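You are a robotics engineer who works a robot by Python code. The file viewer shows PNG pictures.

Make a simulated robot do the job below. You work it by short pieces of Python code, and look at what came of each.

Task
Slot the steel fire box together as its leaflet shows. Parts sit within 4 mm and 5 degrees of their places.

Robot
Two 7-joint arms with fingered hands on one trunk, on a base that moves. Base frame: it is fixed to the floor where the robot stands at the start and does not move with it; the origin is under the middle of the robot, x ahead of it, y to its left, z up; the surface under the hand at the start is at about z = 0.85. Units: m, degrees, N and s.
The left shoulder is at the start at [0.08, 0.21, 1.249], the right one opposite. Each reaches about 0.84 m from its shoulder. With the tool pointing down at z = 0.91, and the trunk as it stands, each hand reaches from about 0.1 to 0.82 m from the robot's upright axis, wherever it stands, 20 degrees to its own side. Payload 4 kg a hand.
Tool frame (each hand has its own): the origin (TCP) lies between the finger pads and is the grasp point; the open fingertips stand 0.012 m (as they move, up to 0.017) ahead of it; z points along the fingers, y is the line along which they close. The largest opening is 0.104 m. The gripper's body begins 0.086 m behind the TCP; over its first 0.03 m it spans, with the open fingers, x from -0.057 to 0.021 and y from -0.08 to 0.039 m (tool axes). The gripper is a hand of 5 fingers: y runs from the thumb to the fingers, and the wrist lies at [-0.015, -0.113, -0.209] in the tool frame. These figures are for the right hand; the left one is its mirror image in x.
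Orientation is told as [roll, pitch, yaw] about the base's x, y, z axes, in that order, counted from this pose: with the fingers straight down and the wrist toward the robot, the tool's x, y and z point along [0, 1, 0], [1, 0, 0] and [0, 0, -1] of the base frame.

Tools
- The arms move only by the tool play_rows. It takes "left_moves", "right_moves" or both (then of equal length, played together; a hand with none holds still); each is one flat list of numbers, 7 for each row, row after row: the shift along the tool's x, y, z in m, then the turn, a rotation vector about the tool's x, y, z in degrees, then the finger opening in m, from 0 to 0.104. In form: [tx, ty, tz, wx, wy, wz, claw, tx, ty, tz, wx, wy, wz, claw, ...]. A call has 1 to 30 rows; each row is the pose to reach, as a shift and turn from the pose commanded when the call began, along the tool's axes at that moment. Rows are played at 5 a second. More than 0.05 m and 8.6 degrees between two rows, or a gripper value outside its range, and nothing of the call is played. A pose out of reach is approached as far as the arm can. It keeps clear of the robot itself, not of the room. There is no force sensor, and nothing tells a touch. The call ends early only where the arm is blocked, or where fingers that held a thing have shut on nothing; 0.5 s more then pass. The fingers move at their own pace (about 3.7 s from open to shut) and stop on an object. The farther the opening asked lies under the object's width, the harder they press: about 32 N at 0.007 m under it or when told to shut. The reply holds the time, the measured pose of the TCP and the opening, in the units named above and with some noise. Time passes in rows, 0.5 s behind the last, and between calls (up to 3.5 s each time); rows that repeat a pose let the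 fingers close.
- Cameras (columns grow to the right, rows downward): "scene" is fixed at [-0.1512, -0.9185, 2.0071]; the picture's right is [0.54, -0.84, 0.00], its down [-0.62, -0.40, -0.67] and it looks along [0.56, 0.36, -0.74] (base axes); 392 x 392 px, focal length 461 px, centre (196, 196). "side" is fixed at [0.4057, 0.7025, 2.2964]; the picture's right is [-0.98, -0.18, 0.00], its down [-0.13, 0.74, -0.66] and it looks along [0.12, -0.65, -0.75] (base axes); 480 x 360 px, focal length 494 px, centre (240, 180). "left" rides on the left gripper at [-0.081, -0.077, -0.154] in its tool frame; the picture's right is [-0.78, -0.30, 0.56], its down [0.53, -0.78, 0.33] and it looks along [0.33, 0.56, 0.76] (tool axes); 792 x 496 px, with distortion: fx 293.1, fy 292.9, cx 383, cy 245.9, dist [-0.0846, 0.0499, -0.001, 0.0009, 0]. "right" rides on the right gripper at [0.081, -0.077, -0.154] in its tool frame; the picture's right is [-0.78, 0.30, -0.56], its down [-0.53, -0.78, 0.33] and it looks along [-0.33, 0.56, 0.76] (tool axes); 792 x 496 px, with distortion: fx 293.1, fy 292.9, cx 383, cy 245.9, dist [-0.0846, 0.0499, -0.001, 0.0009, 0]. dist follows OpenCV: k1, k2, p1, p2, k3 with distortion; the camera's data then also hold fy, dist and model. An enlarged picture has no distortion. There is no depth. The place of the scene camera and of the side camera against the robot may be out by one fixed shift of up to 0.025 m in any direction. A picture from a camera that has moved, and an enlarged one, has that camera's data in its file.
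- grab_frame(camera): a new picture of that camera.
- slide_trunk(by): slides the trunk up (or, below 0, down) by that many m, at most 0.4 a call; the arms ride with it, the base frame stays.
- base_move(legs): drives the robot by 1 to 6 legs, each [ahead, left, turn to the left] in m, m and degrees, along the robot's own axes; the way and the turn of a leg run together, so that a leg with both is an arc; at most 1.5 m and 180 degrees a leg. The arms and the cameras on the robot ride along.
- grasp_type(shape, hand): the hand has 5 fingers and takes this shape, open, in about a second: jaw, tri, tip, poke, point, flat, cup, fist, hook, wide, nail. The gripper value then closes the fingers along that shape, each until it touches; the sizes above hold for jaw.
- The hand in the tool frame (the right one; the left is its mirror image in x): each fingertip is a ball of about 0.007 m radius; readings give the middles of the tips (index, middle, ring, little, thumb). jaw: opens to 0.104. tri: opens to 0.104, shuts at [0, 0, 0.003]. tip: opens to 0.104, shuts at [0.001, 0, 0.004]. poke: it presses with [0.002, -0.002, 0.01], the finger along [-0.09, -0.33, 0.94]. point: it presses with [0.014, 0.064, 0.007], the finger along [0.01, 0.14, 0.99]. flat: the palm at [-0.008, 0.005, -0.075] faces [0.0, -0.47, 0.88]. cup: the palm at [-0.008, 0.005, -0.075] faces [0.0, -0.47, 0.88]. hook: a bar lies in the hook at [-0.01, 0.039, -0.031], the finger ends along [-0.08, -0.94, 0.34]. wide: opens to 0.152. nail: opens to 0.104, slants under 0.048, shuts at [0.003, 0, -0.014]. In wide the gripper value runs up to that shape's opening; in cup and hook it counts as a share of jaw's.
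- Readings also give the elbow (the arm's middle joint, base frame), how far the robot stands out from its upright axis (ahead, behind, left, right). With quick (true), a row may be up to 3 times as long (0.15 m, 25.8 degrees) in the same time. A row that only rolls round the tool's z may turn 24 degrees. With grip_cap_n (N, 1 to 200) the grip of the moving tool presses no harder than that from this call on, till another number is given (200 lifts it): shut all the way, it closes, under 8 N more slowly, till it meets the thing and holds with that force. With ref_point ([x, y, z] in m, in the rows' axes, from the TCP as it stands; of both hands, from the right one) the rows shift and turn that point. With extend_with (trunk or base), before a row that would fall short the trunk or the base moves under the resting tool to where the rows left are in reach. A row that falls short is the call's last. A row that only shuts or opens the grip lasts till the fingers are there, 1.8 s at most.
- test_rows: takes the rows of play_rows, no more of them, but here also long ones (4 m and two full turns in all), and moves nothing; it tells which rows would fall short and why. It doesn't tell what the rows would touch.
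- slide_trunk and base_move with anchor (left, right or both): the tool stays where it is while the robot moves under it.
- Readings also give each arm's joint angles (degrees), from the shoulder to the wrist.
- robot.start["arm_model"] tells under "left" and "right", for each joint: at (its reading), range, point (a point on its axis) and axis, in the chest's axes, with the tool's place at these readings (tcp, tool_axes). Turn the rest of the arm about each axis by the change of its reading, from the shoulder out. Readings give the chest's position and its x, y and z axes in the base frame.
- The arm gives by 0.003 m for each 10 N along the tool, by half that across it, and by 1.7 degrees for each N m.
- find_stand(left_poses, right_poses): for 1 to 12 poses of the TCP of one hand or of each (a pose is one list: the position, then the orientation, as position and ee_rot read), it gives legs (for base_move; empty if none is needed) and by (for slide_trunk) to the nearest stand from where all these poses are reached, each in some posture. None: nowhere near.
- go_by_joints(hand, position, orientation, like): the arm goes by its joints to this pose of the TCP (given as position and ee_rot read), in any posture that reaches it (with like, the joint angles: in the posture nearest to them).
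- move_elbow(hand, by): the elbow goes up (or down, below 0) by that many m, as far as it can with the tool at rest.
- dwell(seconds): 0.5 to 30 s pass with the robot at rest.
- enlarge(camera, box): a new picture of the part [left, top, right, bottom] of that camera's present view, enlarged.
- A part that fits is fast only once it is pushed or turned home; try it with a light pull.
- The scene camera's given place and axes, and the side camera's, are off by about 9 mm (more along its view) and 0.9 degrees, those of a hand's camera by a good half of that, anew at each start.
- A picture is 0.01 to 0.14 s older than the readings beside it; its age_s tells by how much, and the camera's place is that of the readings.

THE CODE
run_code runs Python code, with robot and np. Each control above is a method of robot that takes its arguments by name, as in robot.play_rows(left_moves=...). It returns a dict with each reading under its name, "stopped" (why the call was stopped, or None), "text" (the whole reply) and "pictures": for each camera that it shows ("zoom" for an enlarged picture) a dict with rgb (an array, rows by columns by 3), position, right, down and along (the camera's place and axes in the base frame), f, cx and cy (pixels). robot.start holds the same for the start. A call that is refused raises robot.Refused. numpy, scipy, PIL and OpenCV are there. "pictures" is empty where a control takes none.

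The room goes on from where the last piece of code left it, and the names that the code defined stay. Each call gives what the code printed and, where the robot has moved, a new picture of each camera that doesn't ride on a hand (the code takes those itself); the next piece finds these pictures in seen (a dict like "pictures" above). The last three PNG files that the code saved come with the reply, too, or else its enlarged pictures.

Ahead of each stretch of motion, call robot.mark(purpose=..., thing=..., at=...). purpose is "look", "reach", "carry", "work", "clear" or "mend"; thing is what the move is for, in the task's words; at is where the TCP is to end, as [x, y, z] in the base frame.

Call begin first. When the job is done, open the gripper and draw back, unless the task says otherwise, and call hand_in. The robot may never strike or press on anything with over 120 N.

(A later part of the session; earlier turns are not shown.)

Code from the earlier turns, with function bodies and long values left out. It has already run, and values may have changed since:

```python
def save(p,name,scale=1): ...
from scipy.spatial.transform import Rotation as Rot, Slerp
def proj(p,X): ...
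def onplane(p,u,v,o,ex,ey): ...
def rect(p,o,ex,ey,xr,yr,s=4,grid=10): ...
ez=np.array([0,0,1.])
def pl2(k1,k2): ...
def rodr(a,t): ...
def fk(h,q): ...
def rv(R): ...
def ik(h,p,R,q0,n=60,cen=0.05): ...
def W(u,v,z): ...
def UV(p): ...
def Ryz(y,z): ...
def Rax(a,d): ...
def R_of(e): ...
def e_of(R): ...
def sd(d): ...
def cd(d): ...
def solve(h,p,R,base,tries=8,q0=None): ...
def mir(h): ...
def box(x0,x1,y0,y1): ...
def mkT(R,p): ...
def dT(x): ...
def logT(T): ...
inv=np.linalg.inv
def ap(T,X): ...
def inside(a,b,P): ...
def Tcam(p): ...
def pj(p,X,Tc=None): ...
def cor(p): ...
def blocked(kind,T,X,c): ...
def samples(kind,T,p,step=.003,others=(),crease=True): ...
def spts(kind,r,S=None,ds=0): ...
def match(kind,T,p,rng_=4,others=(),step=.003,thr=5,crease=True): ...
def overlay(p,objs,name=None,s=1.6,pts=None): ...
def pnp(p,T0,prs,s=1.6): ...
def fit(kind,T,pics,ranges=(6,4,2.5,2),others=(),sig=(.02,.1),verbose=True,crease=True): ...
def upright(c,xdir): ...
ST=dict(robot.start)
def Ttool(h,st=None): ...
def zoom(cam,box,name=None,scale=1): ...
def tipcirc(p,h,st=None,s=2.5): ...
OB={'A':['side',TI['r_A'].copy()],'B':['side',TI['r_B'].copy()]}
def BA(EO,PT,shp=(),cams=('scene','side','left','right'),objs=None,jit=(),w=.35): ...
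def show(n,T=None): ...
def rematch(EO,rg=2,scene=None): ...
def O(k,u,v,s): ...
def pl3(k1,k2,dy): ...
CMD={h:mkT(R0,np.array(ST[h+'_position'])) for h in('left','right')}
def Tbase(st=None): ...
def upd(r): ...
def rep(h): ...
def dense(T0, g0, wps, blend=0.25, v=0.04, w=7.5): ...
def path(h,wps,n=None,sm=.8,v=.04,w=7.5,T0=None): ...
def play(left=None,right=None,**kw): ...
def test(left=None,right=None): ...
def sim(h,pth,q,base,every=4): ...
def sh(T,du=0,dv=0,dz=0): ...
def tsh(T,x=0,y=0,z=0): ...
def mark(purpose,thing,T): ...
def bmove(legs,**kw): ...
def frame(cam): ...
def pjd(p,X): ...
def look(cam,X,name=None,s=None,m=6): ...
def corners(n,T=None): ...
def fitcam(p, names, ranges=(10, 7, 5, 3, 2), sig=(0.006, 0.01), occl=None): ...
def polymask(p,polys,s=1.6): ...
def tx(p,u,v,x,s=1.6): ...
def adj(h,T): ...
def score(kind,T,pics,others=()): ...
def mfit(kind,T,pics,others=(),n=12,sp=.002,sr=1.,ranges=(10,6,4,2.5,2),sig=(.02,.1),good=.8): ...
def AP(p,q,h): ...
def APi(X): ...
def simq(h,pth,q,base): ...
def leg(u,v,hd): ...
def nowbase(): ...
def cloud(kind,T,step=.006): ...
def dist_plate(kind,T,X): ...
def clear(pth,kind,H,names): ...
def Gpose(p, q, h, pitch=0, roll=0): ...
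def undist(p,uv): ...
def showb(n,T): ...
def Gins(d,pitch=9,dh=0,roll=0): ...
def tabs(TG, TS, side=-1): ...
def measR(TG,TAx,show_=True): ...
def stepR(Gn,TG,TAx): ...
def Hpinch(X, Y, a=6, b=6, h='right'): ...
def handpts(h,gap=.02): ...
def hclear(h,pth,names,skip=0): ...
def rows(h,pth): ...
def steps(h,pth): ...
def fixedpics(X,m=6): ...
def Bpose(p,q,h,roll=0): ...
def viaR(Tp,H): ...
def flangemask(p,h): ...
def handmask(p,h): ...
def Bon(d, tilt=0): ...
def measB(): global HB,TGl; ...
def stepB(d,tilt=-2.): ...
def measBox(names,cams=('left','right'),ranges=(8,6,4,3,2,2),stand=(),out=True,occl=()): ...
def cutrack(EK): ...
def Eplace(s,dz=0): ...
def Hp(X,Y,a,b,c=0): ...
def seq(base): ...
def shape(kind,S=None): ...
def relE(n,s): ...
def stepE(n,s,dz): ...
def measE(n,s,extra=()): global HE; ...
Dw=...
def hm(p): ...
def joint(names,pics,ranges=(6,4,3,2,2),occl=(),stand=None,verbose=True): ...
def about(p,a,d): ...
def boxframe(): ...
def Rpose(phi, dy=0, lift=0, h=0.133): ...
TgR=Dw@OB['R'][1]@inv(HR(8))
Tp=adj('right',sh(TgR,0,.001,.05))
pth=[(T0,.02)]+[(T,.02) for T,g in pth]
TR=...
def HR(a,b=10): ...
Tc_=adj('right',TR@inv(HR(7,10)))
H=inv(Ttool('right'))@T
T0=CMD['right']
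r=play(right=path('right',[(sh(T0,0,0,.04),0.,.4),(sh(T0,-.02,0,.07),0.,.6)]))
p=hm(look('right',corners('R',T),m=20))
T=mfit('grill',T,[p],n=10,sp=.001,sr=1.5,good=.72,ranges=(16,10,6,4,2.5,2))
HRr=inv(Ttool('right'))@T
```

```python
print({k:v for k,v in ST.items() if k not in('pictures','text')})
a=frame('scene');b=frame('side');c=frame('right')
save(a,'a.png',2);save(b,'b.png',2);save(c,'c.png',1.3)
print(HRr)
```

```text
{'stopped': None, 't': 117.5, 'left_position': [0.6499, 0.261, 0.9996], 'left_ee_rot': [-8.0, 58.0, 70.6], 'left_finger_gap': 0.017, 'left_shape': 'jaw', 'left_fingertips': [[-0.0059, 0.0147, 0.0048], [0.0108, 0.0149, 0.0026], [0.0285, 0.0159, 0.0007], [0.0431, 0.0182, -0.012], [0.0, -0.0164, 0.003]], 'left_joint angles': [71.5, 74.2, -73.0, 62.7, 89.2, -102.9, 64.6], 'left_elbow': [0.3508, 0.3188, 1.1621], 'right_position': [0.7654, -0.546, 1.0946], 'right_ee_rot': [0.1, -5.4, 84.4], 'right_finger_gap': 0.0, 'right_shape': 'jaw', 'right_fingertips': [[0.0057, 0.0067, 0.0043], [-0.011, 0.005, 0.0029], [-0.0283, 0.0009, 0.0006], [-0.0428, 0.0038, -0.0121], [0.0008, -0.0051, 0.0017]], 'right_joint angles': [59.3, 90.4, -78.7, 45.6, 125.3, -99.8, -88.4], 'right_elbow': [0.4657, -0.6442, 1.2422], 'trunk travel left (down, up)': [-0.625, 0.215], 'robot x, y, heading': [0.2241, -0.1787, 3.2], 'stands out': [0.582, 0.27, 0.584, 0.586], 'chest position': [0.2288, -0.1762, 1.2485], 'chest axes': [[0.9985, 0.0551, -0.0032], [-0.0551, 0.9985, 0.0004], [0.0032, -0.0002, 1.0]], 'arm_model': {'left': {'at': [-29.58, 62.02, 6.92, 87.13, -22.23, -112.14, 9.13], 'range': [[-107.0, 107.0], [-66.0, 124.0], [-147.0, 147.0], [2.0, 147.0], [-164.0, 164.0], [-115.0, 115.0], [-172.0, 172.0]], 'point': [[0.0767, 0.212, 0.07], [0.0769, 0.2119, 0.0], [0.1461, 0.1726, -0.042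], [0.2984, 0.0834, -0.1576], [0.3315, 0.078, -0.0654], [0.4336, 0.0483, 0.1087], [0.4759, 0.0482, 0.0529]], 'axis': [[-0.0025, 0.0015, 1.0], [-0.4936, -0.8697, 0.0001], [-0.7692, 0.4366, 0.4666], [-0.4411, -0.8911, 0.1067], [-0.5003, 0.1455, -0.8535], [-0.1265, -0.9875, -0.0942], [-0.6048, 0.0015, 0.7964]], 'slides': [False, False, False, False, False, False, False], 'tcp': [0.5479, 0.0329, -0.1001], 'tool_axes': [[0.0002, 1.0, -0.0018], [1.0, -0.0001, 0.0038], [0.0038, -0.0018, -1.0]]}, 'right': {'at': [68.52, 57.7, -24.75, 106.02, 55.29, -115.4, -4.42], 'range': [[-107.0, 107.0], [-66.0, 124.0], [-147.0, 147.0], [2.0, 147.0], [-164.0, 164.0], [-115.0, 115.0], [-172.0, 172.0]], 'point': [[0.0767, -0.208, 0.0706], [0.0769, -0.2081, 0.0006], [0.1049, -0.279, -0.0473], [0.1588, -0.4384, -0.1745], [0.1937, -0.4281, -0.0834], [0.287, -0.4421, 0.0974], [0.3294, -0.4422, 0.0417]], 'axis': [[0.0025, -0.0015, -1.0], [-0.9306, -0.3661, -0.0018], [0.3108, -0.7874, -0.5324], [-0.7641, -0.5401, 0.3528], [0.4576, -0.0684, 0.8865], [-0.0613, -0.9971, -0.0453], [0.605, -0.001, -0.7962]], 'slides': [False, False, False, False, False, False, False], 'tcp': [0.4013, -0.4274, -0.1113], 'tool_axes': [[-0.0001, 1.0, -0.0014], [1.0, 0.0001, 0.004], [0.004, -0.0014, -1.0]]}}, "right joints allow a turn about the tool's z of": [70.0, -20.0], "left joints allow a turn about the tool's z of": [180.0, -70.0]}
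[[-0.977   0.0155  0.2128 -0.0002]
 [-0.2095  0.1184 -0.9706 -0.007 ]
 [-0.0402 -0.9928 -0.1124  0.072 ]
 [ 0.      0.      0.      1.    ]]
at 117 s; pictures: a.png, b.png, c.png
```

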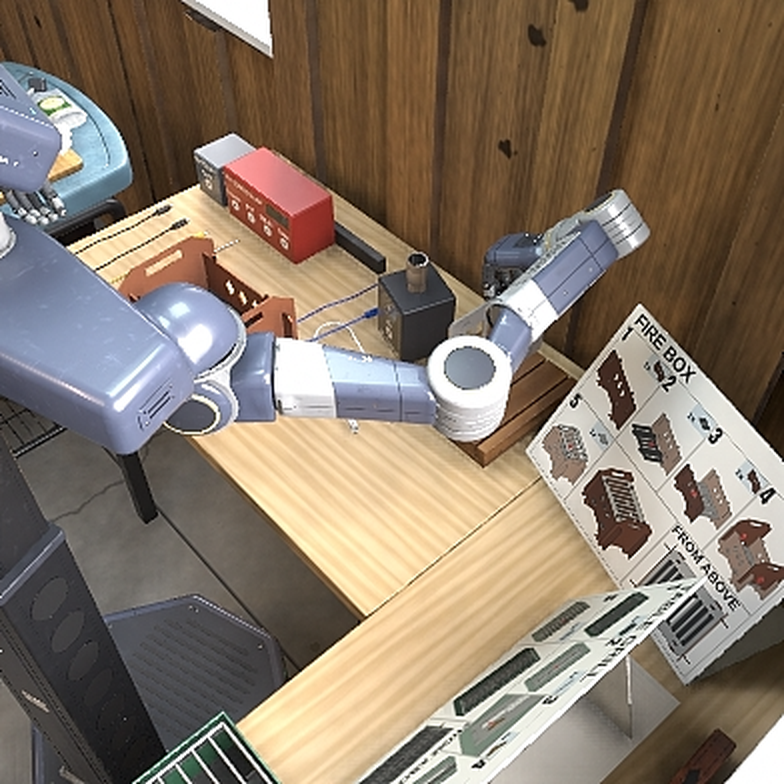

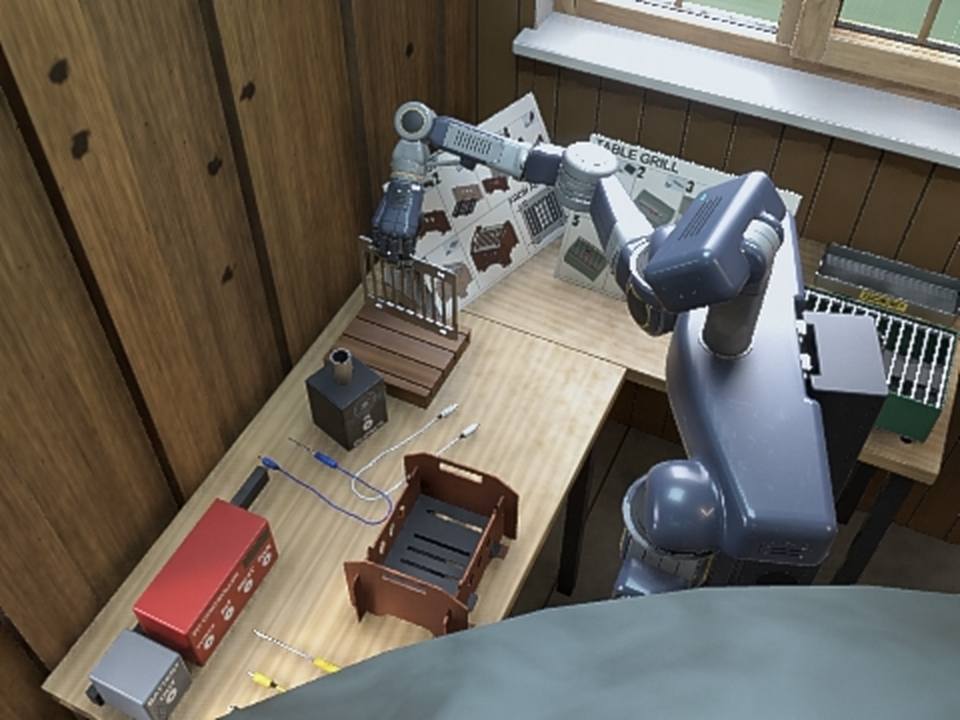

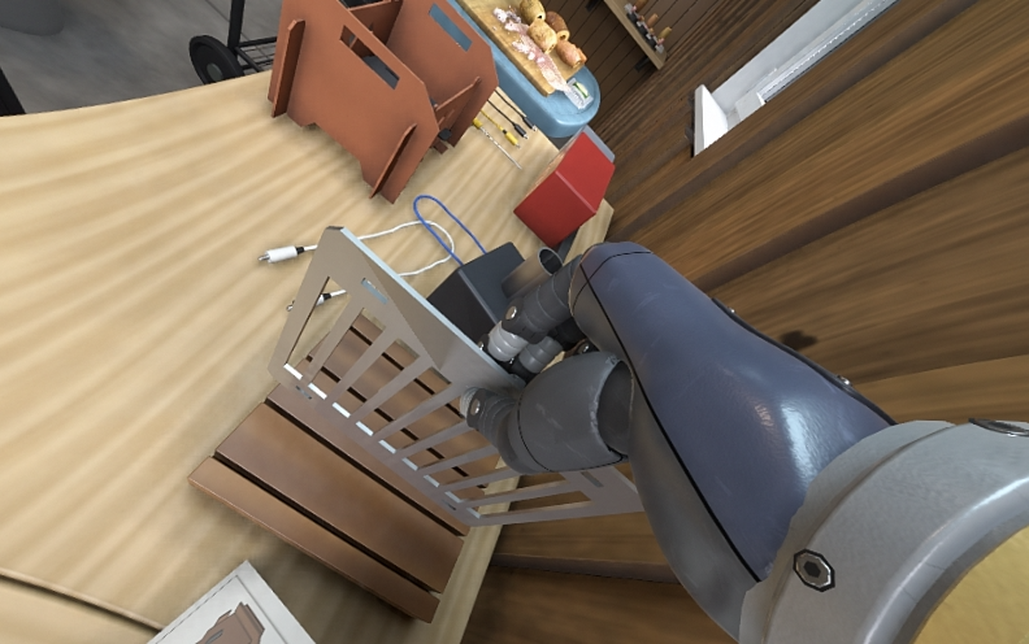

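```python
Tn=Rpose(75,.005,lift=.05)@inv(HR(17,12))
mark('carry','top grill',Tn)
print(leg(.03,.02,0))
r=bmove([leg(.03,.02,0)]);print(r['stopped'],nowbase())
T=Ttool('right')@HRr
pc=hm(look('right',corners('R',T)))
T=mfit('grill',T,[pc],n=8);ps=fixedpics(corners('R',T))+[pc]
T=fit('grill',T,ps,(4,3,2,2));OB['R'][1]=T;H=inv(Ttool('right'))@T;print(H);print('tips',(ap(inv(H),np.array(ST['right_fingertips']))*1000).round(1))
overlay(pc,[('grill',T)],'c.png');overlay(ps[1],[('grill',T)],'b.png',2.2);showb('R',T)
```

```text
[-0.186155558314168, 0.18943704799440256, -3.158536600022209]
left t 120.0 uvz [ 353.7  532.7 1000.2] err mm [ 1.2 -2.1 -1.2] deg(uvz) [-0.1   0.11  0.05] gap 0.017 q [71.5, 74.2, -73.0, 62.7, 89.2, -102.9, 64.6]
right t 120.0 uvz [ 635.1 -229.6 1092.3] err mm [-1.6  1.6  6.3] deg(uvz) [-0.13 -0.12  0.05] gap 0.0 q [59.3, 90.4, -78.7, 45.5, 125.2, -99.8, -88.5]
base [0.0343, 0.0106, 0.2] [0.0303 0.0192 0.    ]
None (np.float64(0.034705304801978094), np.float64(0.018340987394406996), np.float64(0.13750960681335803), np.float64(-0.0017000000000000348))
grill score 0.83 tries 1
grill n [(221, 248), (1433, 1565), (1145, 1226)] med 0.17
[[-0.9804  0.0184  0.1964 -0.0022]
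 [-0.1925  0.126  -0.9732 -0.0091]
 [-0.0426 -0.9919 -0.1199  0.0685]
 [ 0.      0.      0.      1.    ]]
tips [[ -9.3  66.4  -5.9]
 [  8.7  66.7  -7.6]
 [ 24.8  69.4  -8.1]
 [ 40.7  80.8 -10.9]
 [ -0.9  66.8   4.7]]
  R pqh [ -77.8 -313.2  170.4] X [ 0.9909 -0.1327  0.023 ] Y [-0.0187  0.0326  0.9993]
at 120 s; pictures: scene, side, c.png, b.png
```

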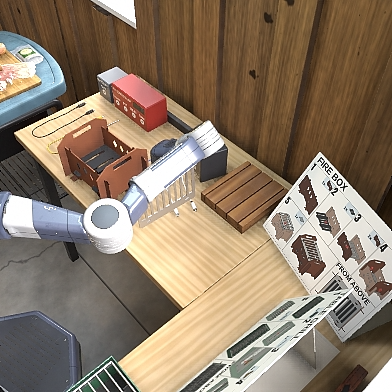

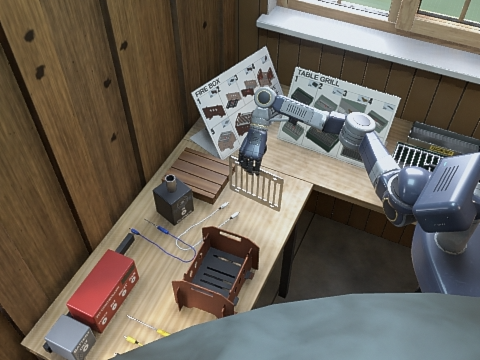

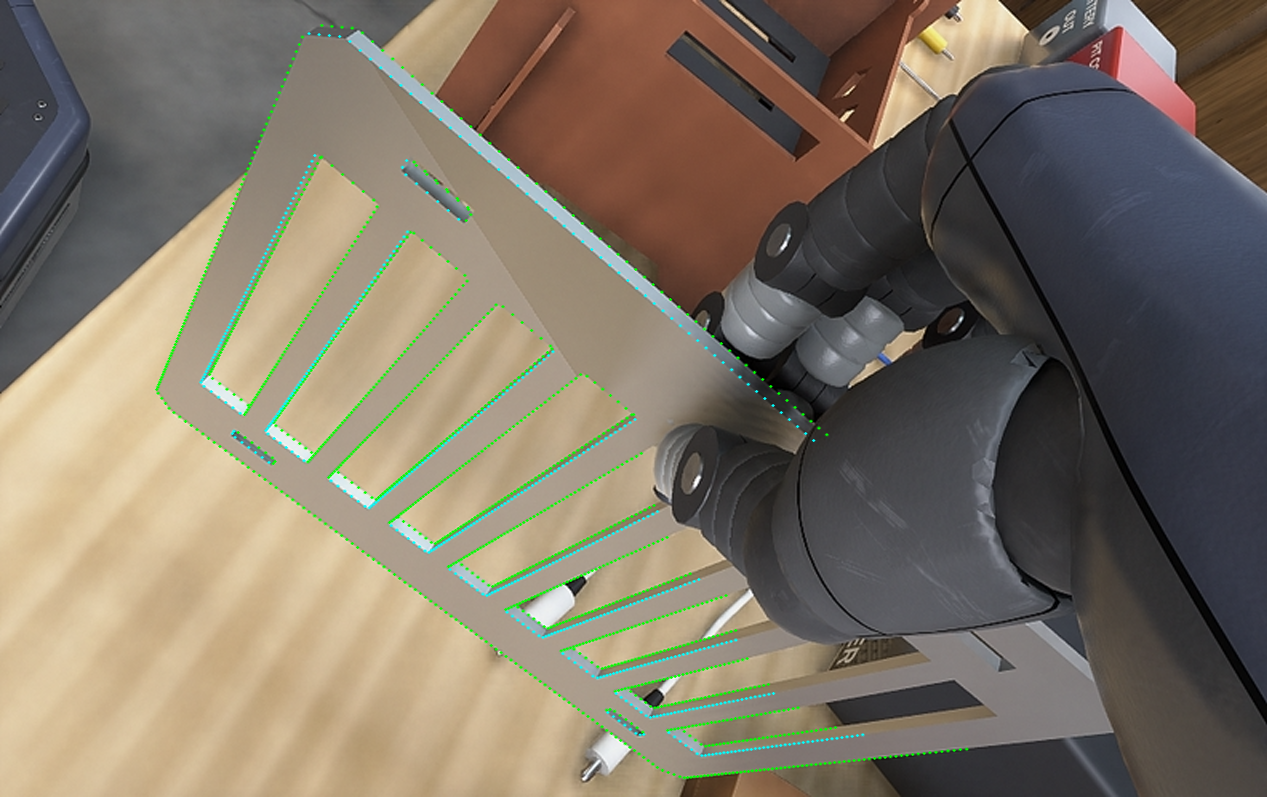

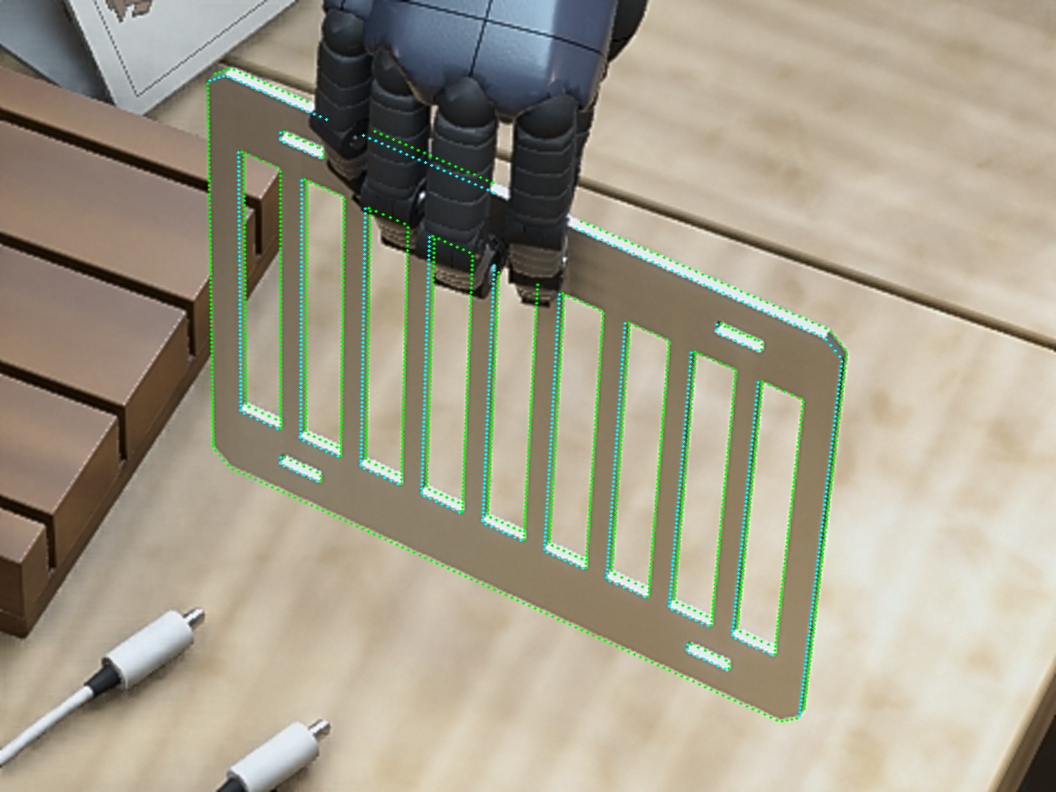

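```python
HRr=H.copy()
def Hang(H):
    R=H[:3,:3]@np.array([[-1,0,0],[0,0,-1],[0,-1,0.]]);return Rot.from_matrix(R).as_euler('XZY',degrees=True)
print(Hang(HRr),Hang(HR(17,12)), ap(inv(HRr),[[0,.001,0]]))
HX,HY=ap(inv(HRr),[[0,.001,0]])[0][:2]
def HR2(a,b=11.3,c=None): return Hp(HX,HY,a,b,Hang(HRr)[2] if c is None else c)
print(HR2(7).round(4))
T0=Ttool('right')
Tn=Rpose(78,.005,lift=.055)@inv(HR2(14));Tn=sh(Tn,du=.004)
print(UV(Tn[:3,3]),UV(T0[:3,3]))
def blend(Ta,Tb,s,p=None):
    R=Slerp([0,1],Rot.from_matrix([Ta[:3,:3],Tb[:3,:3]]))(s).as_matrix();return mkT(R,Ta[:3,3]*(1-s)+Tb[:3,3]*s if p is None else p)
w1=blend(T0,Tn,.2,W(.635,-.215,1.17));w2=blend(T0,Tn,.45,W(.64,-.13,1.215));w3=blend(T0,Tn,.8,W(.66,.0,1.215))
pth=path('right',[(adj('right',w),0.) for w in(w1,w2,w3,Tn)],v=.026,w=5.5,sm=1.2)
print(len(pth))
off=CMD['right'][:3,3]-T0[:3,3]
pm=[(mkT(T[:3,:3],T[:3,3]-off),g) for T,g in pth]
clear(pm,'grill',HRr,['A','B','E1','E2']);clear(pm,'grill',HR2(14),['A','B','E1','E2'])
r=test(right=pth);simq('right',pm,np.array(ST['right_joint angles']),nowbase())
for T,g in pm[::2]:
    G=T@HRr;print((UV(T[:3,3])*1000).round(), 'tilt',np.degrees(np.arccos(G[2,1])).round(1), UV(G[:3,1]).round(2))
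```

```text
[ 7.0257 11.3236 -1.0754] [17. 12.  0.] [[-0.0012  0.0693 -0.0012]]
[[-0.9804  0.0184  0.1959 -0.0025]
 [-0.1922  0.1255 -0.9733 -0.0079]
 [-0.0425 -0.9919 -0.1195  0.0686]
 [ 0.      0.      0.      1.    ]]
[0.6785 0.084  1.177 ] [ 0.6351 -0.2296  1.0923]
21
clear mm {'A': 46, 'B': 78, 'E1': 35, 'E2': 37} table 79
clear mm {'A': 36, 'B': 78, 'E1': 22, 'E2': 22} table 78
test 21 rows: every row is in reach
right fingertips at the last pose, as now bent (base frame): [[0.684, -0.091, 1.176], [0.682, -0.109, 1.176], [0.678, -0.124, 1.178], [0.674, -0.14, 1.19], [0.673, -0.096, 1.172]]
    [ 30.  85. -71.  93.  31. -77.  59.] minmg 14 emax 0 elb [ 0.45 -0.25  1.22] wr [0.49 0.03 1.32]
[ 635. -229. 1093.] tilt 2.0 [-0.02  0.03  1.  ]
[ 635. -226. 1112.] tilt 1.9 [-0.03  0.02  1.  ]
[ 635. -214. 1153.] tilt 3.3 [-0.06 -0.01  1.  ]
[ 637. -183. 1186.] tilt 5.7 [-0.09 -0.04  1.  ]
[ 640. -139. 1207.] tilt 8.2 [-0.13 -0.06  0.99]
[ 646.  -93. 1215.] tilt 10.7 [-0.17 -0.07  0.98]
[ 653.  -45. 1215.] tilt 13.2 [-0.22 -0.07  0.97]
[ 661.    2. 1210.] tilt 15.4 [-0.26 -0.06  0.96]
[ 670.   48. 1193.] tilt 17.4 [-0.29 -0.05  0.95]
[ 677.   78. 1180.] tilt 18.6 [-0.32 -0.04  0.95]
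[ 678.   84. 1177.] tilt 18.8 [-0.32 -0.04  0.95]
at 120 s; pictures: scene, side
```

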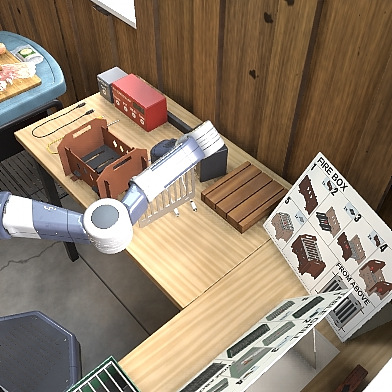

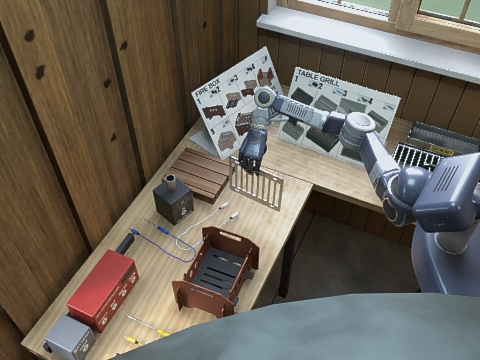

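```python
mark('carry','top grill',Tn)
r=play(right=pth)
def measR(Tg=None,box=True,n=10,out=True,extra=()):
    Tg=Ttool('right')@HRr if Tg is None else Tg
    oth=[tuple(OB[k]) for k in('A','B','E1','E2')]
    X=np.vstack([corners('R',Tg)]+([corners(k) for k in('A','B','E1','E2')] if box else []))
    pc=hm(look('right',X));ps=fixedpics(X)+[pc]+[hm(look(c,X)) for c in extra]
    T=mfit('grill',Tg,[pc],others=oth,n=n,sr=2.,good=.7)
    T=mfit('grill',T,ps,others=oth,n=4,sp=.001,sr=.5,ranges=(6,4,3,2,2),good=.6);OB['R'][1]=T
    if box: joint(['A','B','E1','E2','R'],ps,ranges=(5,4,3,2,2),occl=['G'])
    T=OB['R'][1];H=inv(Ttool('right'))@T
    print('in hand a,b,c',Hang(H).round(1),'tips',(ap(inv(H),np.array(ST['right_fingertips']))*1000).round(1).tolist())
    if out:
        sc=[tuple(OB[k]) for k in('A','B','E1','E2','R')]
        overlay(ps[0],sc,'a.png',2.4);overlay(ps[1],sc,'b.png',2.4);overlay(ps[2],sc,'c.png')
    return ps,H
ps,H=measR(Ttool('right')@HR2(13))
```

```text
right t 125.5 uvz [ 677.5   84.7 1175.4] err mm [-2.6  2.3  4.7] deg(uvz) [-0.04  0.08  0.29] gap 0.0 q [32.9, 97.7, -82.9, 93.6, 40.1, -69.7, 69.9]
grill score 0.77 tries 1
grill score 0.6 tries 4
scene/A:181/211 scene/B:56/68 scene/E1:184/252 scene/E2:41/66 scene/R:997/1241 side/A:275/400 side/B:220/449 side/E1:213/306 side/E2:321/456 side/R:571/1029 right/A:308/356 right/E1:79/95 right/E2:178/235 right/R:1002/1302
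{'right': ([0.0, -0.5, -0.2], [-0.06, -0.03, -0.06]), 'scene': ([0.3, 0.0, -0.0], [-0.0, 0.01, 0.01]), 'side': ([0.2, 0.0, 0.1], [0.0, -0.0, 0.01])}
  A pqh [ 1. -1.  0.] X [-0.0011 -1.      0.0001] Y [ 0.0001 -0.      1.    ]
  B pqh [-148.6   -0.6    0. ] X [ 0.0002 -1.      0.    ] Y [ 0.0001 -0.      1.    ]
  E1 pqh [ -73.8 -106.8   -5. ] X [ 1.     -0.0035 -0.0017] Y [0.0019 0.0038 1.    ]
  E2 pqh [-73.9 104.4  -4.9] X [ 1.      0.0028 -0.0017] Y [ 0.0018 -0.001   1.    ]
  R pqh [ -7.2   0.6 255. ] X [ 0.0111 -0.9996 -0.0241] Y [-0.1944 -0.0259  0.9806]
in hand a,b,c [14.6 11.1  0.4] tips [[-9.6, 66.3, -4.9], [7.4, 67.7, -6.1], [23.6, 70.4, -6.2], [39.4, 82.1, -7.4], [-1.1, 65.7, 6.7]]
at 126 s; pictures: scene, side, a.png, b.png, c.png
```

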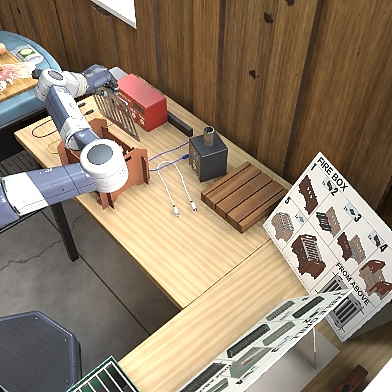

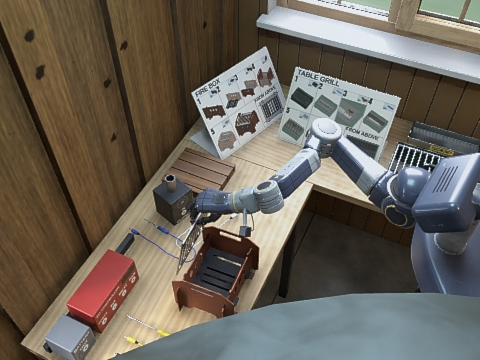

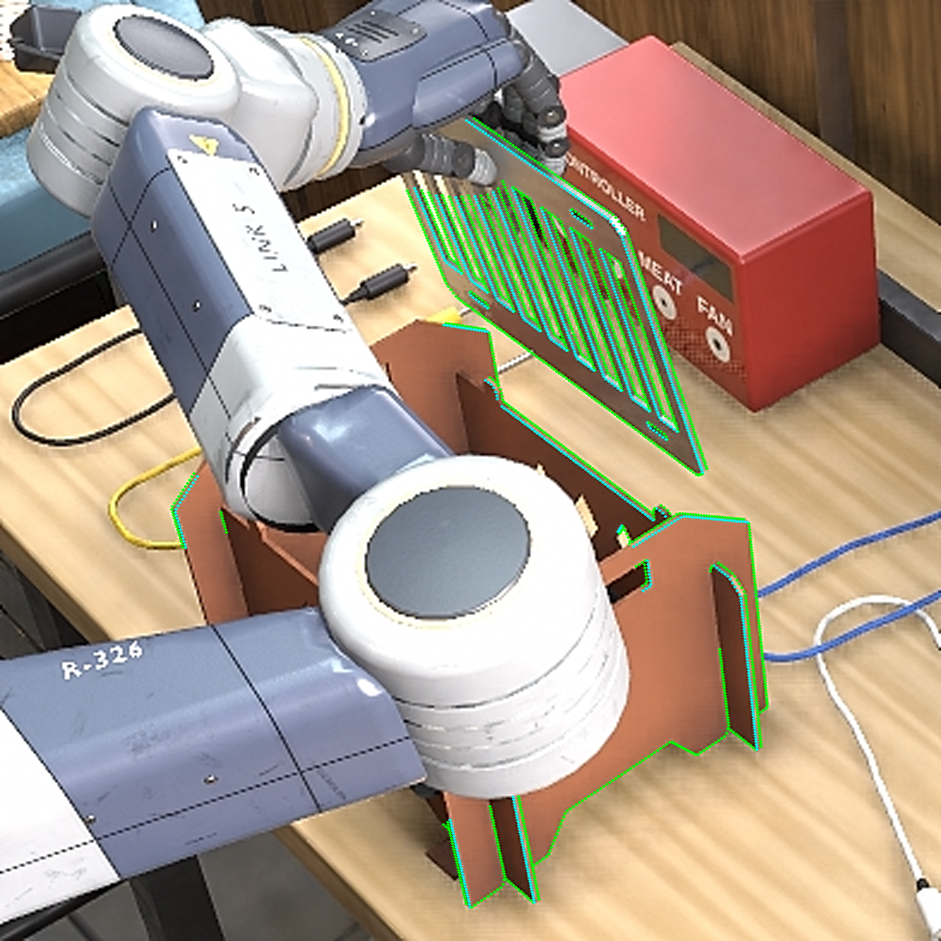

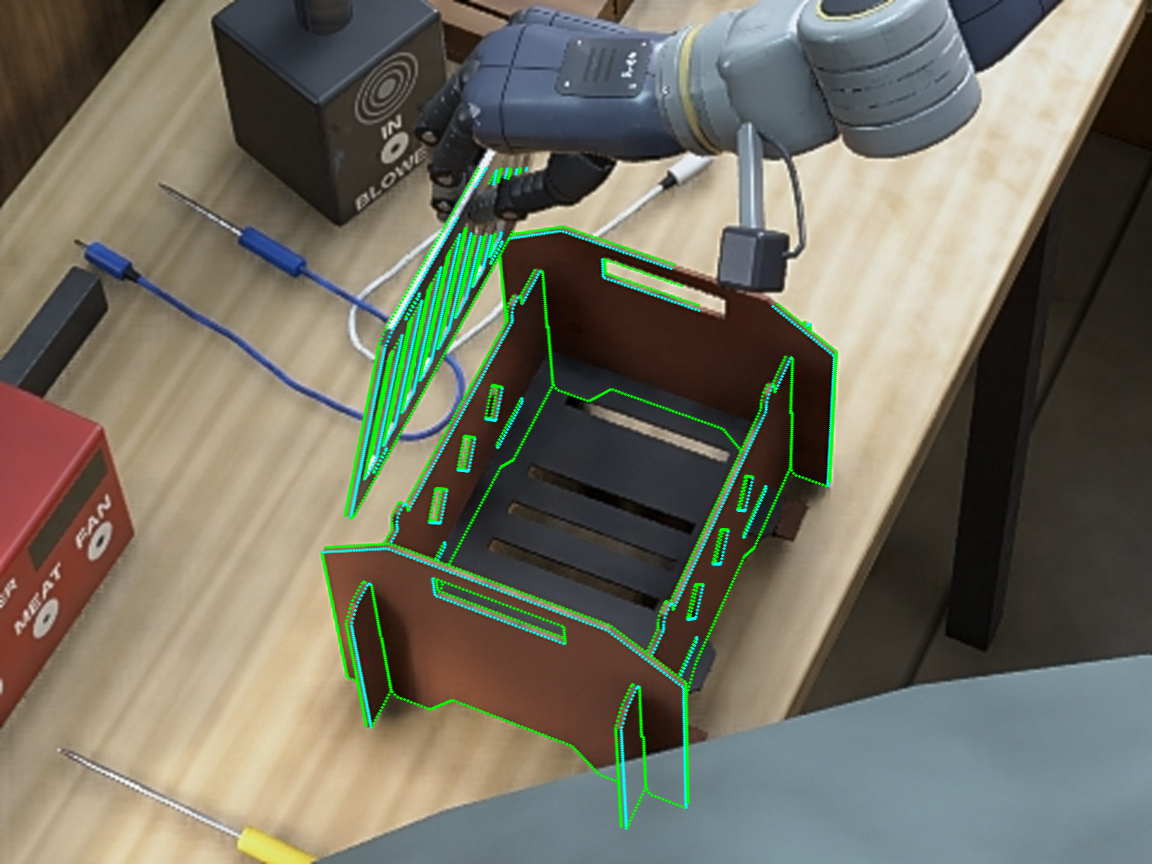

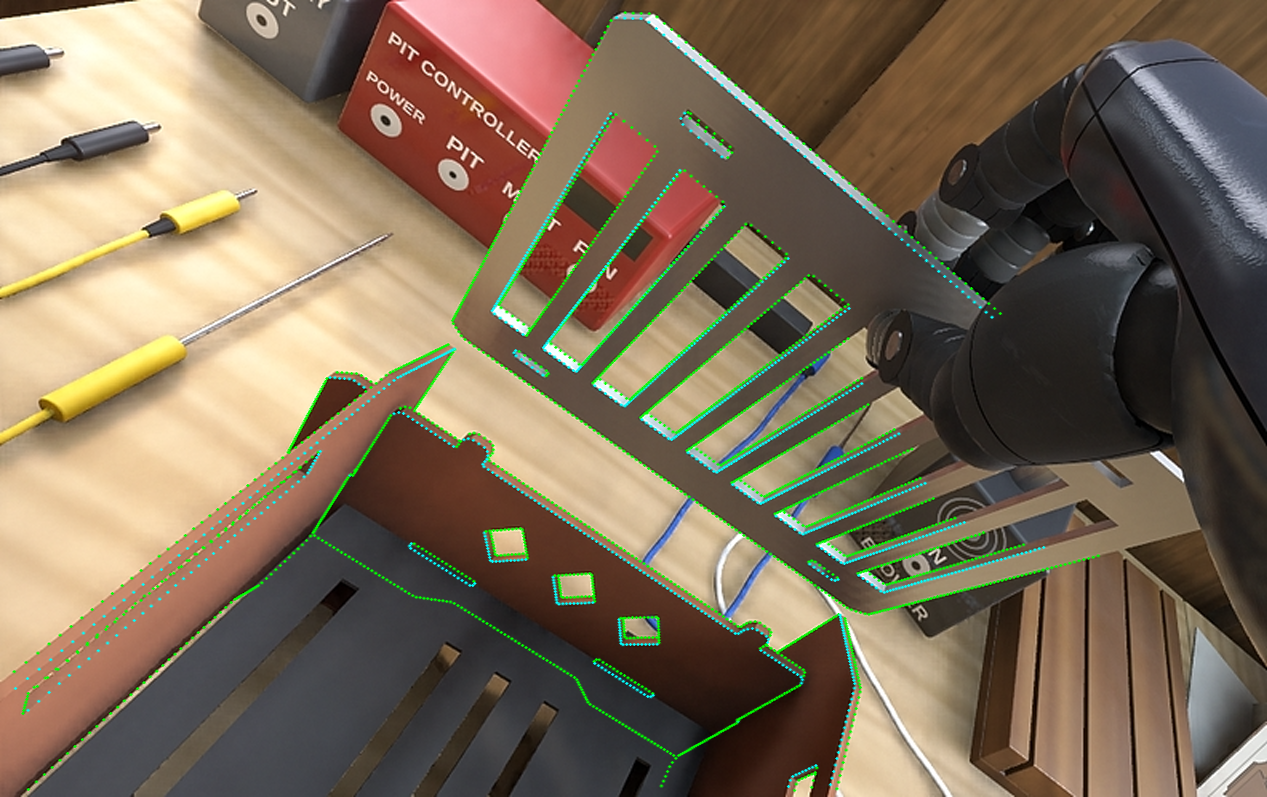

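```python
HRr=H.copy()
def Hrel(H,a):
    # the same pinch, with the plate swung about the line of the fingertips to the angle a
    d=a-Hang(H)[0];P=ap(inv(H),[[0,.001,.003]])[0]*[1,1,0];return H@about(P,[1,0,0],-d)
print(Hang(Hrel(HRr,5)))
def tgt(phi,dy,a,lift=0,du=0,H=None): return sh(Rpose(phi,dy,lift),du=du)@inv(Hrel(HRr if H is None else H,a))
a0=Hang(HRr)[0]
wp=[tgt(78.7,.005,a0,.035,.003),tgt(78.7,.005,a0,.004,.002),tgt(76,.005,a0),tgt(68,.005,13),tgt(60,.005,11.5)]
wp2=[tgt(50,.005,10),tgt(37,.005,7),tgt(25,.004,4),tgt(15,.003,1),tgt(6,.0,-2)]
T0=Ttool('right')
pm=path('right',[(w,0.) for w in wp+wp2],v=.012,w=4,T0=T0,sm=.5)
clear(pm[:8],'grill',HRr,['A','B','E1','E2'])
hclear('right',pm,['A','B','E1','E2']);simq('right',pm,np.array(ST['right_joint angles']),nowbase())
r=test(right=path('right',[(adj('right',w),0.) for w in wp+wp2],v=.012,w=4,sm=.5))
for w in wp+wp2: print(APi(w[:3,3]),APi(ap(w,[[-.015,-.113,-.209]])[0]),APi(ap(w,[[.081,-.08,-.16]])[0]))
```

```text
[ 4.8175 11.0418 -1.4976]
clear mm {'A': 1, 'B': 134, 'E1': 3, 'E2': 3} table 112
hand clear right {'A': (np.float64(130.1), 16, 4), 'B': (np.float64(5.3), 20, 5), 'E1': (np.float64(60.5), 20, 3), 'E2': (np.float64(82.9), 20, 8), 'table': np.float64(11.7)}
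    [  51.   28. -116.   86.  -99.  -75.  106.] minmg 30 emax 0 elb [ 0.28 -0.26  0.99] wr [0.34 0.02 0.92]
test 21 rows: every row is in reach
right fingertips at the last pose, as now bent (base frame): [[0.567, -0.066, 1.008], [0.563, -0.083, 1.009], [0.557, -0.098, 1.009], [0.543, -0.111, 1.016], [0.562, -0.074, 0.996]]
[-21.8   1.2 304.5] [-208.9  -43.5  444.6] [-176.6   58.9  410.5]
[-22.8   1.3 273.5] [-209.9  -43.5  413.6] [-177.6   59.   379.5]
[-31.1   1.4 268.1] [-224.7  -43.4  399.2] [-190.9   59.1  366.6]
[-49.6   1.4 262.1] [-256.5  -43.4  370.9] [-219.3   59.1  342.3]
[-67.    1.4 253.7] [-284.9  -43.3  338.3] [-244.7   59.1  314.1]
[-86.8   1.4 239.9] [-314.9  -43.3  291.3] [-271.5   59.1  273.3]
[-108.5    1.4  217.2] [-342.1  -43.3  228.3] [-296.2   59.1  218.1]
[-124.5    1.4  192.8] [-356.9  -43.3  167.3] [-310.    59.1  164.4]
[-133.9    1.4  170.3] [-361.5  -43.3  116.6] [-314.6   59.2  119.4]
[-141.1    1.4  149. ] [-361.8  -43.3   71.8] [-315.5   59.2   79.5]
at 126 s; pictures: scene, side
```

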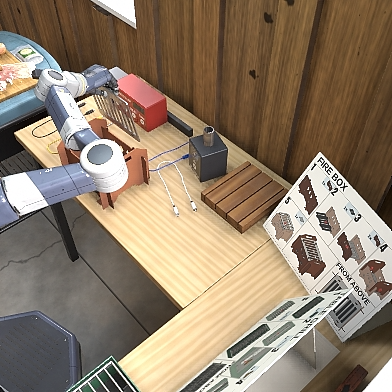

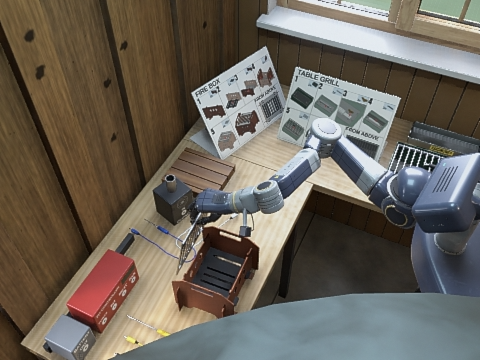

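```python
mark('carry','top grill',wp[-1])
pth=path('right',[(adj('right',w),0.) for w in wp],v=.010,w=3.5,sm=.6);print(len(pth))
r=play(right=pth)
def repR():
    o,u_,v_=boxframe();T=OB['R'][1];Bf=np.array([u_,v_,ez])
    print('phi',np.degrees(np.arcsin(T[2,1])).round(1),'X in box',(Bf@T[:3,0]).round(4),'centre',((Bf@(T[:3,3]-o))*1000).round(1))
    for n in 'AB':
        P=ap(OB[n][1],[[.07,.133,0],[-.07,.133,0]]);print(' pegs',n,'in grill',(ap(inv(T),P)*1000).round(1).tolist(), 'far corners' ,(ap(inv(T),P+u_*.0015)*1000).round(1).tolist() if n=='A' else '')
ps,H=measR(Ttool('right')@Hrel(HRr,11.5));repR()
```

```text
12
right t 128.5 uvz [ 634.2   79.9 1107.7] err mm [-1.  -0.6  5.8] deg(uvz) [ 0.07 -0.11 -0.1 ] gap 0.0 q [32.5, 86.7, -99.8, 108.6, 4.1, -79.5, 91.0]
grill score 0.75 tries 1
grill score 0.55 tries 4
scene/A:250/357 scene/B:7/12 scene/E1:147/196 scene/E2:38/65 scene/R:480/968 side/A:122/204 side/B:215/426 side/E1:59/91 side/E2:310/456 side/R:735/1303 right/A:283/352 right/E1:85/110 right/E2:177/211 right/R:946/1260
{'right': ([0.4, 0.2, -0.1], [-0.09, -0.0, 0.0]), 'scene': ([-0.0, -0.3, -0.1], [0.01, -0.01, 0.0]), 'side': ([-0.1, 0.2, -0.0], [-0.01, -0.01, 0.01])}
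  A pqh [ 1.1 -0.2  0. ] X [-0.0016 -1.      0.0001] Y [0.0002 0.     1.    ]
  B pqh [-148.4    0.1    0. ] X [ 0.0001 -1.      0.    ] Y [ 0.0002 -0.      1.    ]
  E1 pqh [ -73.7 -105.8   -4.9] X [ 1.     -0.0033 -0.001 ] Y [0.0011 0.0021 1.    ]
  E2 pqh [-73.7 105.3  -4.9] X [ 1.      0.0028 -0.0005] Y [ 0.0006 -0.0023  1.    ]
  R pqh [-30.6  -2.5 194.6] X [-0.0033 -1.      0.0024] Y [-0.4958  0.0037  0.8684]
in hand a,b,c [11.9 10.8 -0.2] tips [[-7.1, 67.1, -6.0], [9.0, 67.9, -6.9], [26.2, 71.2, -6.1], [41.1, 82.2, -8.7], [0.5, 66.5, 5.8]]
phi 60.3 X in box [-0.0026 -1.      0.0024] centre [-31.7  -2.3 194.5]
 pegs A in grill [[67.5, -69.4, 3.0], [-72.5, -69.0, 3.0]] far corners [[67.5, -70.1, 1.7], [-72.5, -69.7, 1.7]]
 pegs B in grill [[67.7, 4.7, 132.7], [-72.3, 5.3, 132.9]] far corners
at 129 s; pictures: scene, side, a.png, b.png, c.png
```

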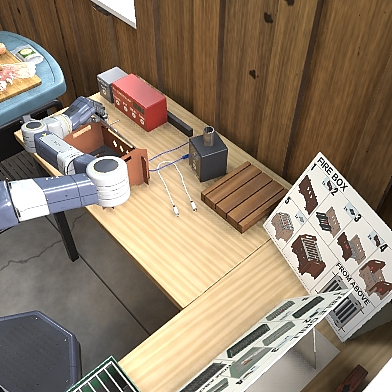

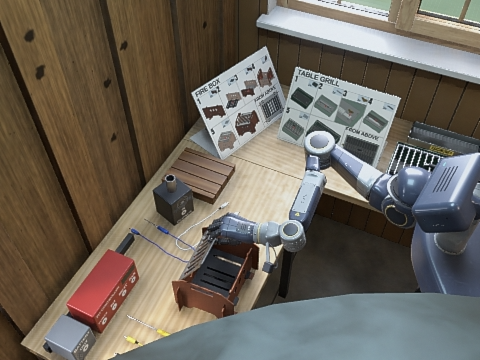

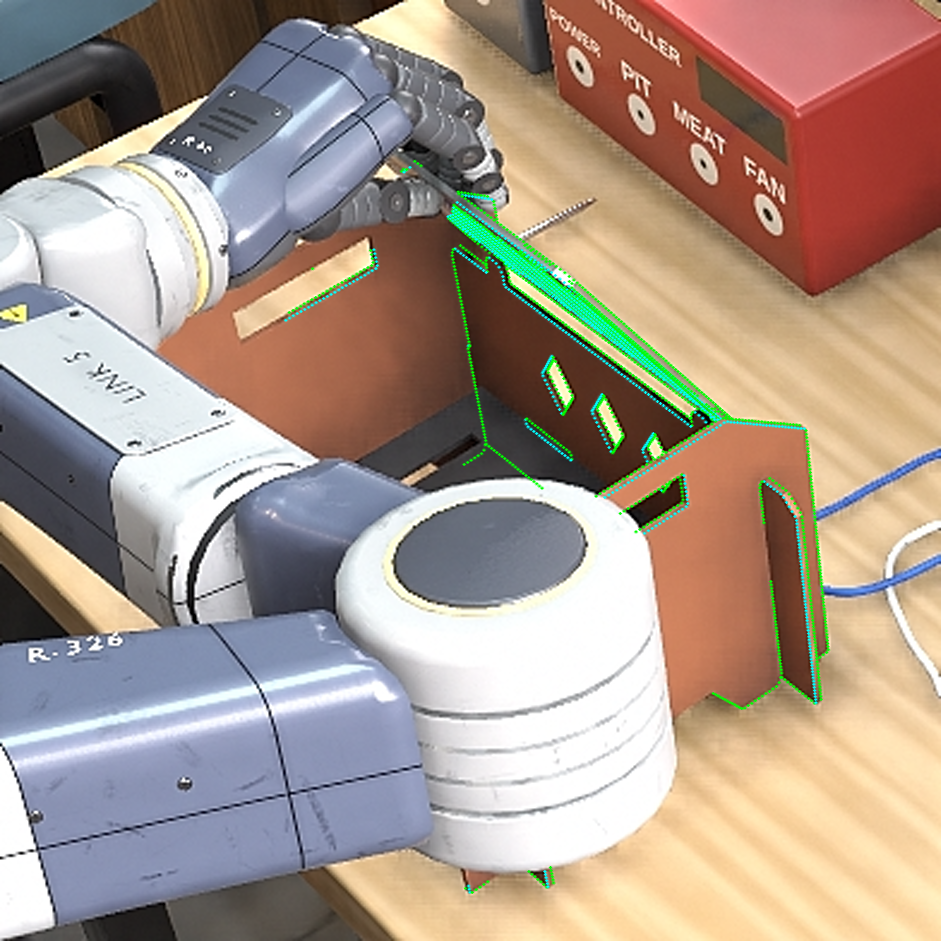

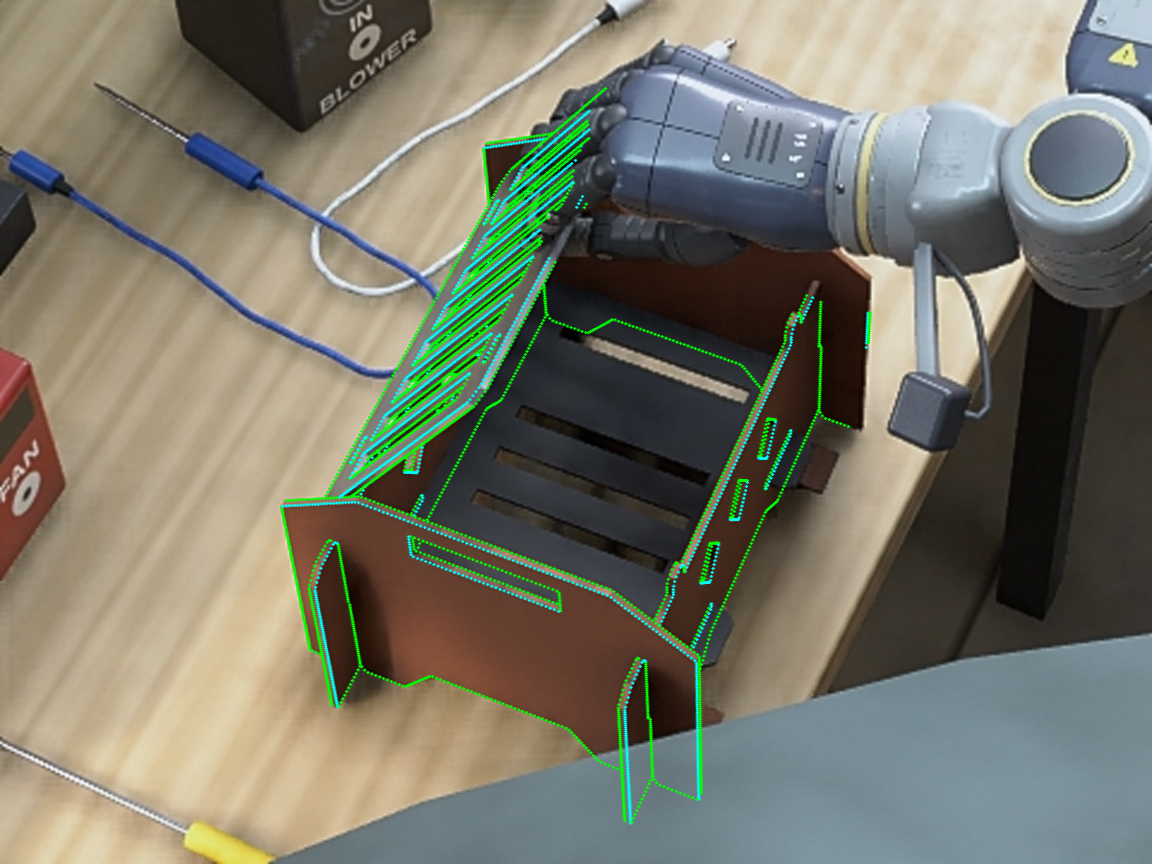

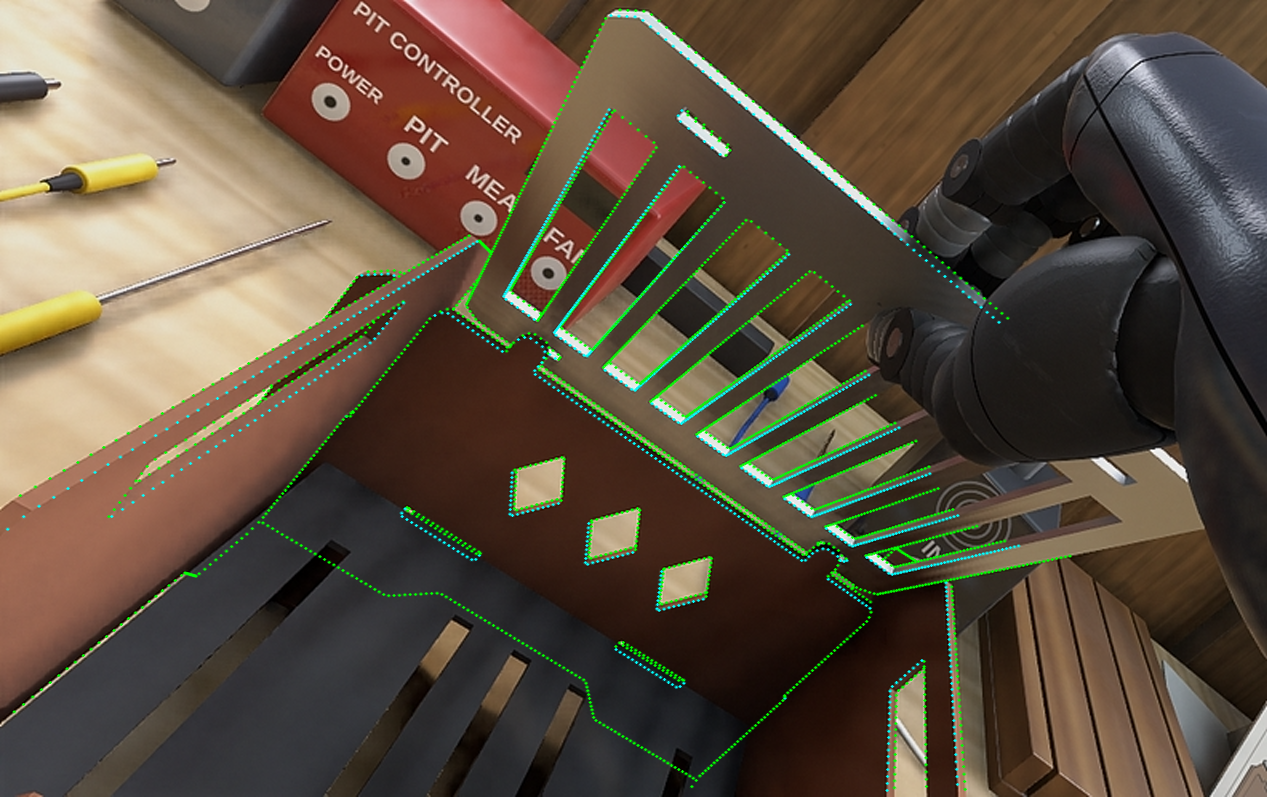

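```python
HRr=H.copy()
wp=[tgt(55,.005,11),tgt(47,.005,9.3),tgt(39,.0047,7.5),tgt(31,.0044,5.5),tgt(24,.004,3.7)]
mark('carry','top grill',wp[-1])
pth=path('right',[(adj('right',w),0.) for w in wp],v=.012,w=4.5,sm=.7);print(len(pth))
r=test(right=pth)
if 'every row' in r['text']:
    r=play(right=pth)
    ps,H=measR(Ttool('right')@Hrel(HRr,3.7));repR()
```

```text
10
test 10 rows: every row is in reach
right fingertips at the last pose, as now bent (base frame): [[0.582, -0.068, 1.048], [0.578, -0.084, 1.049], [0.572, -0.1, 1.051], [0.561, -0.113, 1.059], [0.575, -0.074, 1.038]]
right t 130.9 uvz [ 573.7   81.3 1044.9] err mm [-1.8  1.7  6.3] deg(uvz) [-0.03 -0.22 -0.24] gap 0.0 q [27.8, 65.0, -125.0, 101.9, -48.3, -100.3, 103.7]
grill score 0.8 tries 1
grill score 0.51 tries 4
scene/A:135/201 scene/B:203/257 scene/E1:269/335 scene/E2:80/124 scene/R:1134/1461 side/A:119/195 side/B:170/353 side/E1:91/125 side/E2:314/456 side/R:827/1527 right/A:158/248 right/B:157/196 right/E1:125/165 right/E2:137/203 right/R:887/1120
{'right': ([-0.6, 0.8, -0.5], [-0.16, -0.04, 0.05]), 'scene': ([0.1, -0.0, 0.0], [0.0, 0.01, -0.0]), 'side': ([-0.1, 0.0, -0.1], [0.0, -0.01, 0.0])}
  A pqh [ 1.3 -0.8  0. ] X [-0.0018 -1.      0.0001] Y [0.0001 0.     1.    ]
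  B pqh [-148.4   -0.3    0.1] X [ 0.0002 -1.      0.0002] Y [0.0002 0.0001 1.    ]
  E1 pqh [ -73.6 -106.4   -5. ] X [ 1.     -0.0027  0.    ] Y [0.0001 0.0024 1.    ]
  E2 pqh [-73.7 104.7  -5.1] X [ 1.      0.0028 -0.0013] Y [ 0.0015 -0.0018  1.    ]
  R pqh [-62.2  -1.5 162.9] X [-0.0108 -0.9999  0.0044] Y [-0.9164  0.0117  0.3999]
in hand a,b,c [ 3.2 10.7 -2.3] tips [[-11.4, 67.1, -6.0], [6.1, 67.8, -7.0], [23.5, 70.6, -7.1], [38.3, 80.8, -12.2], [-2.4, 67.8, 4.6]]
phi 23.6 X in box [-0.01   -0.9999  0.0044] centre [-63.5  -0.7 162.8]
 pegs A in grill [[68.5, -70.8, 2.0], [-71.5, -69.4, 2.0]] far corners [[68.5, -72.2, 1.4], [-71.5, -70.8, 1.4]]
 pegs B in grill [[69.6, 66.3, 61.7], [-70.4, 67.9, 61.8]] far corners
at 131 s; pictures: scene, side, a.png, b.png, c.png
```

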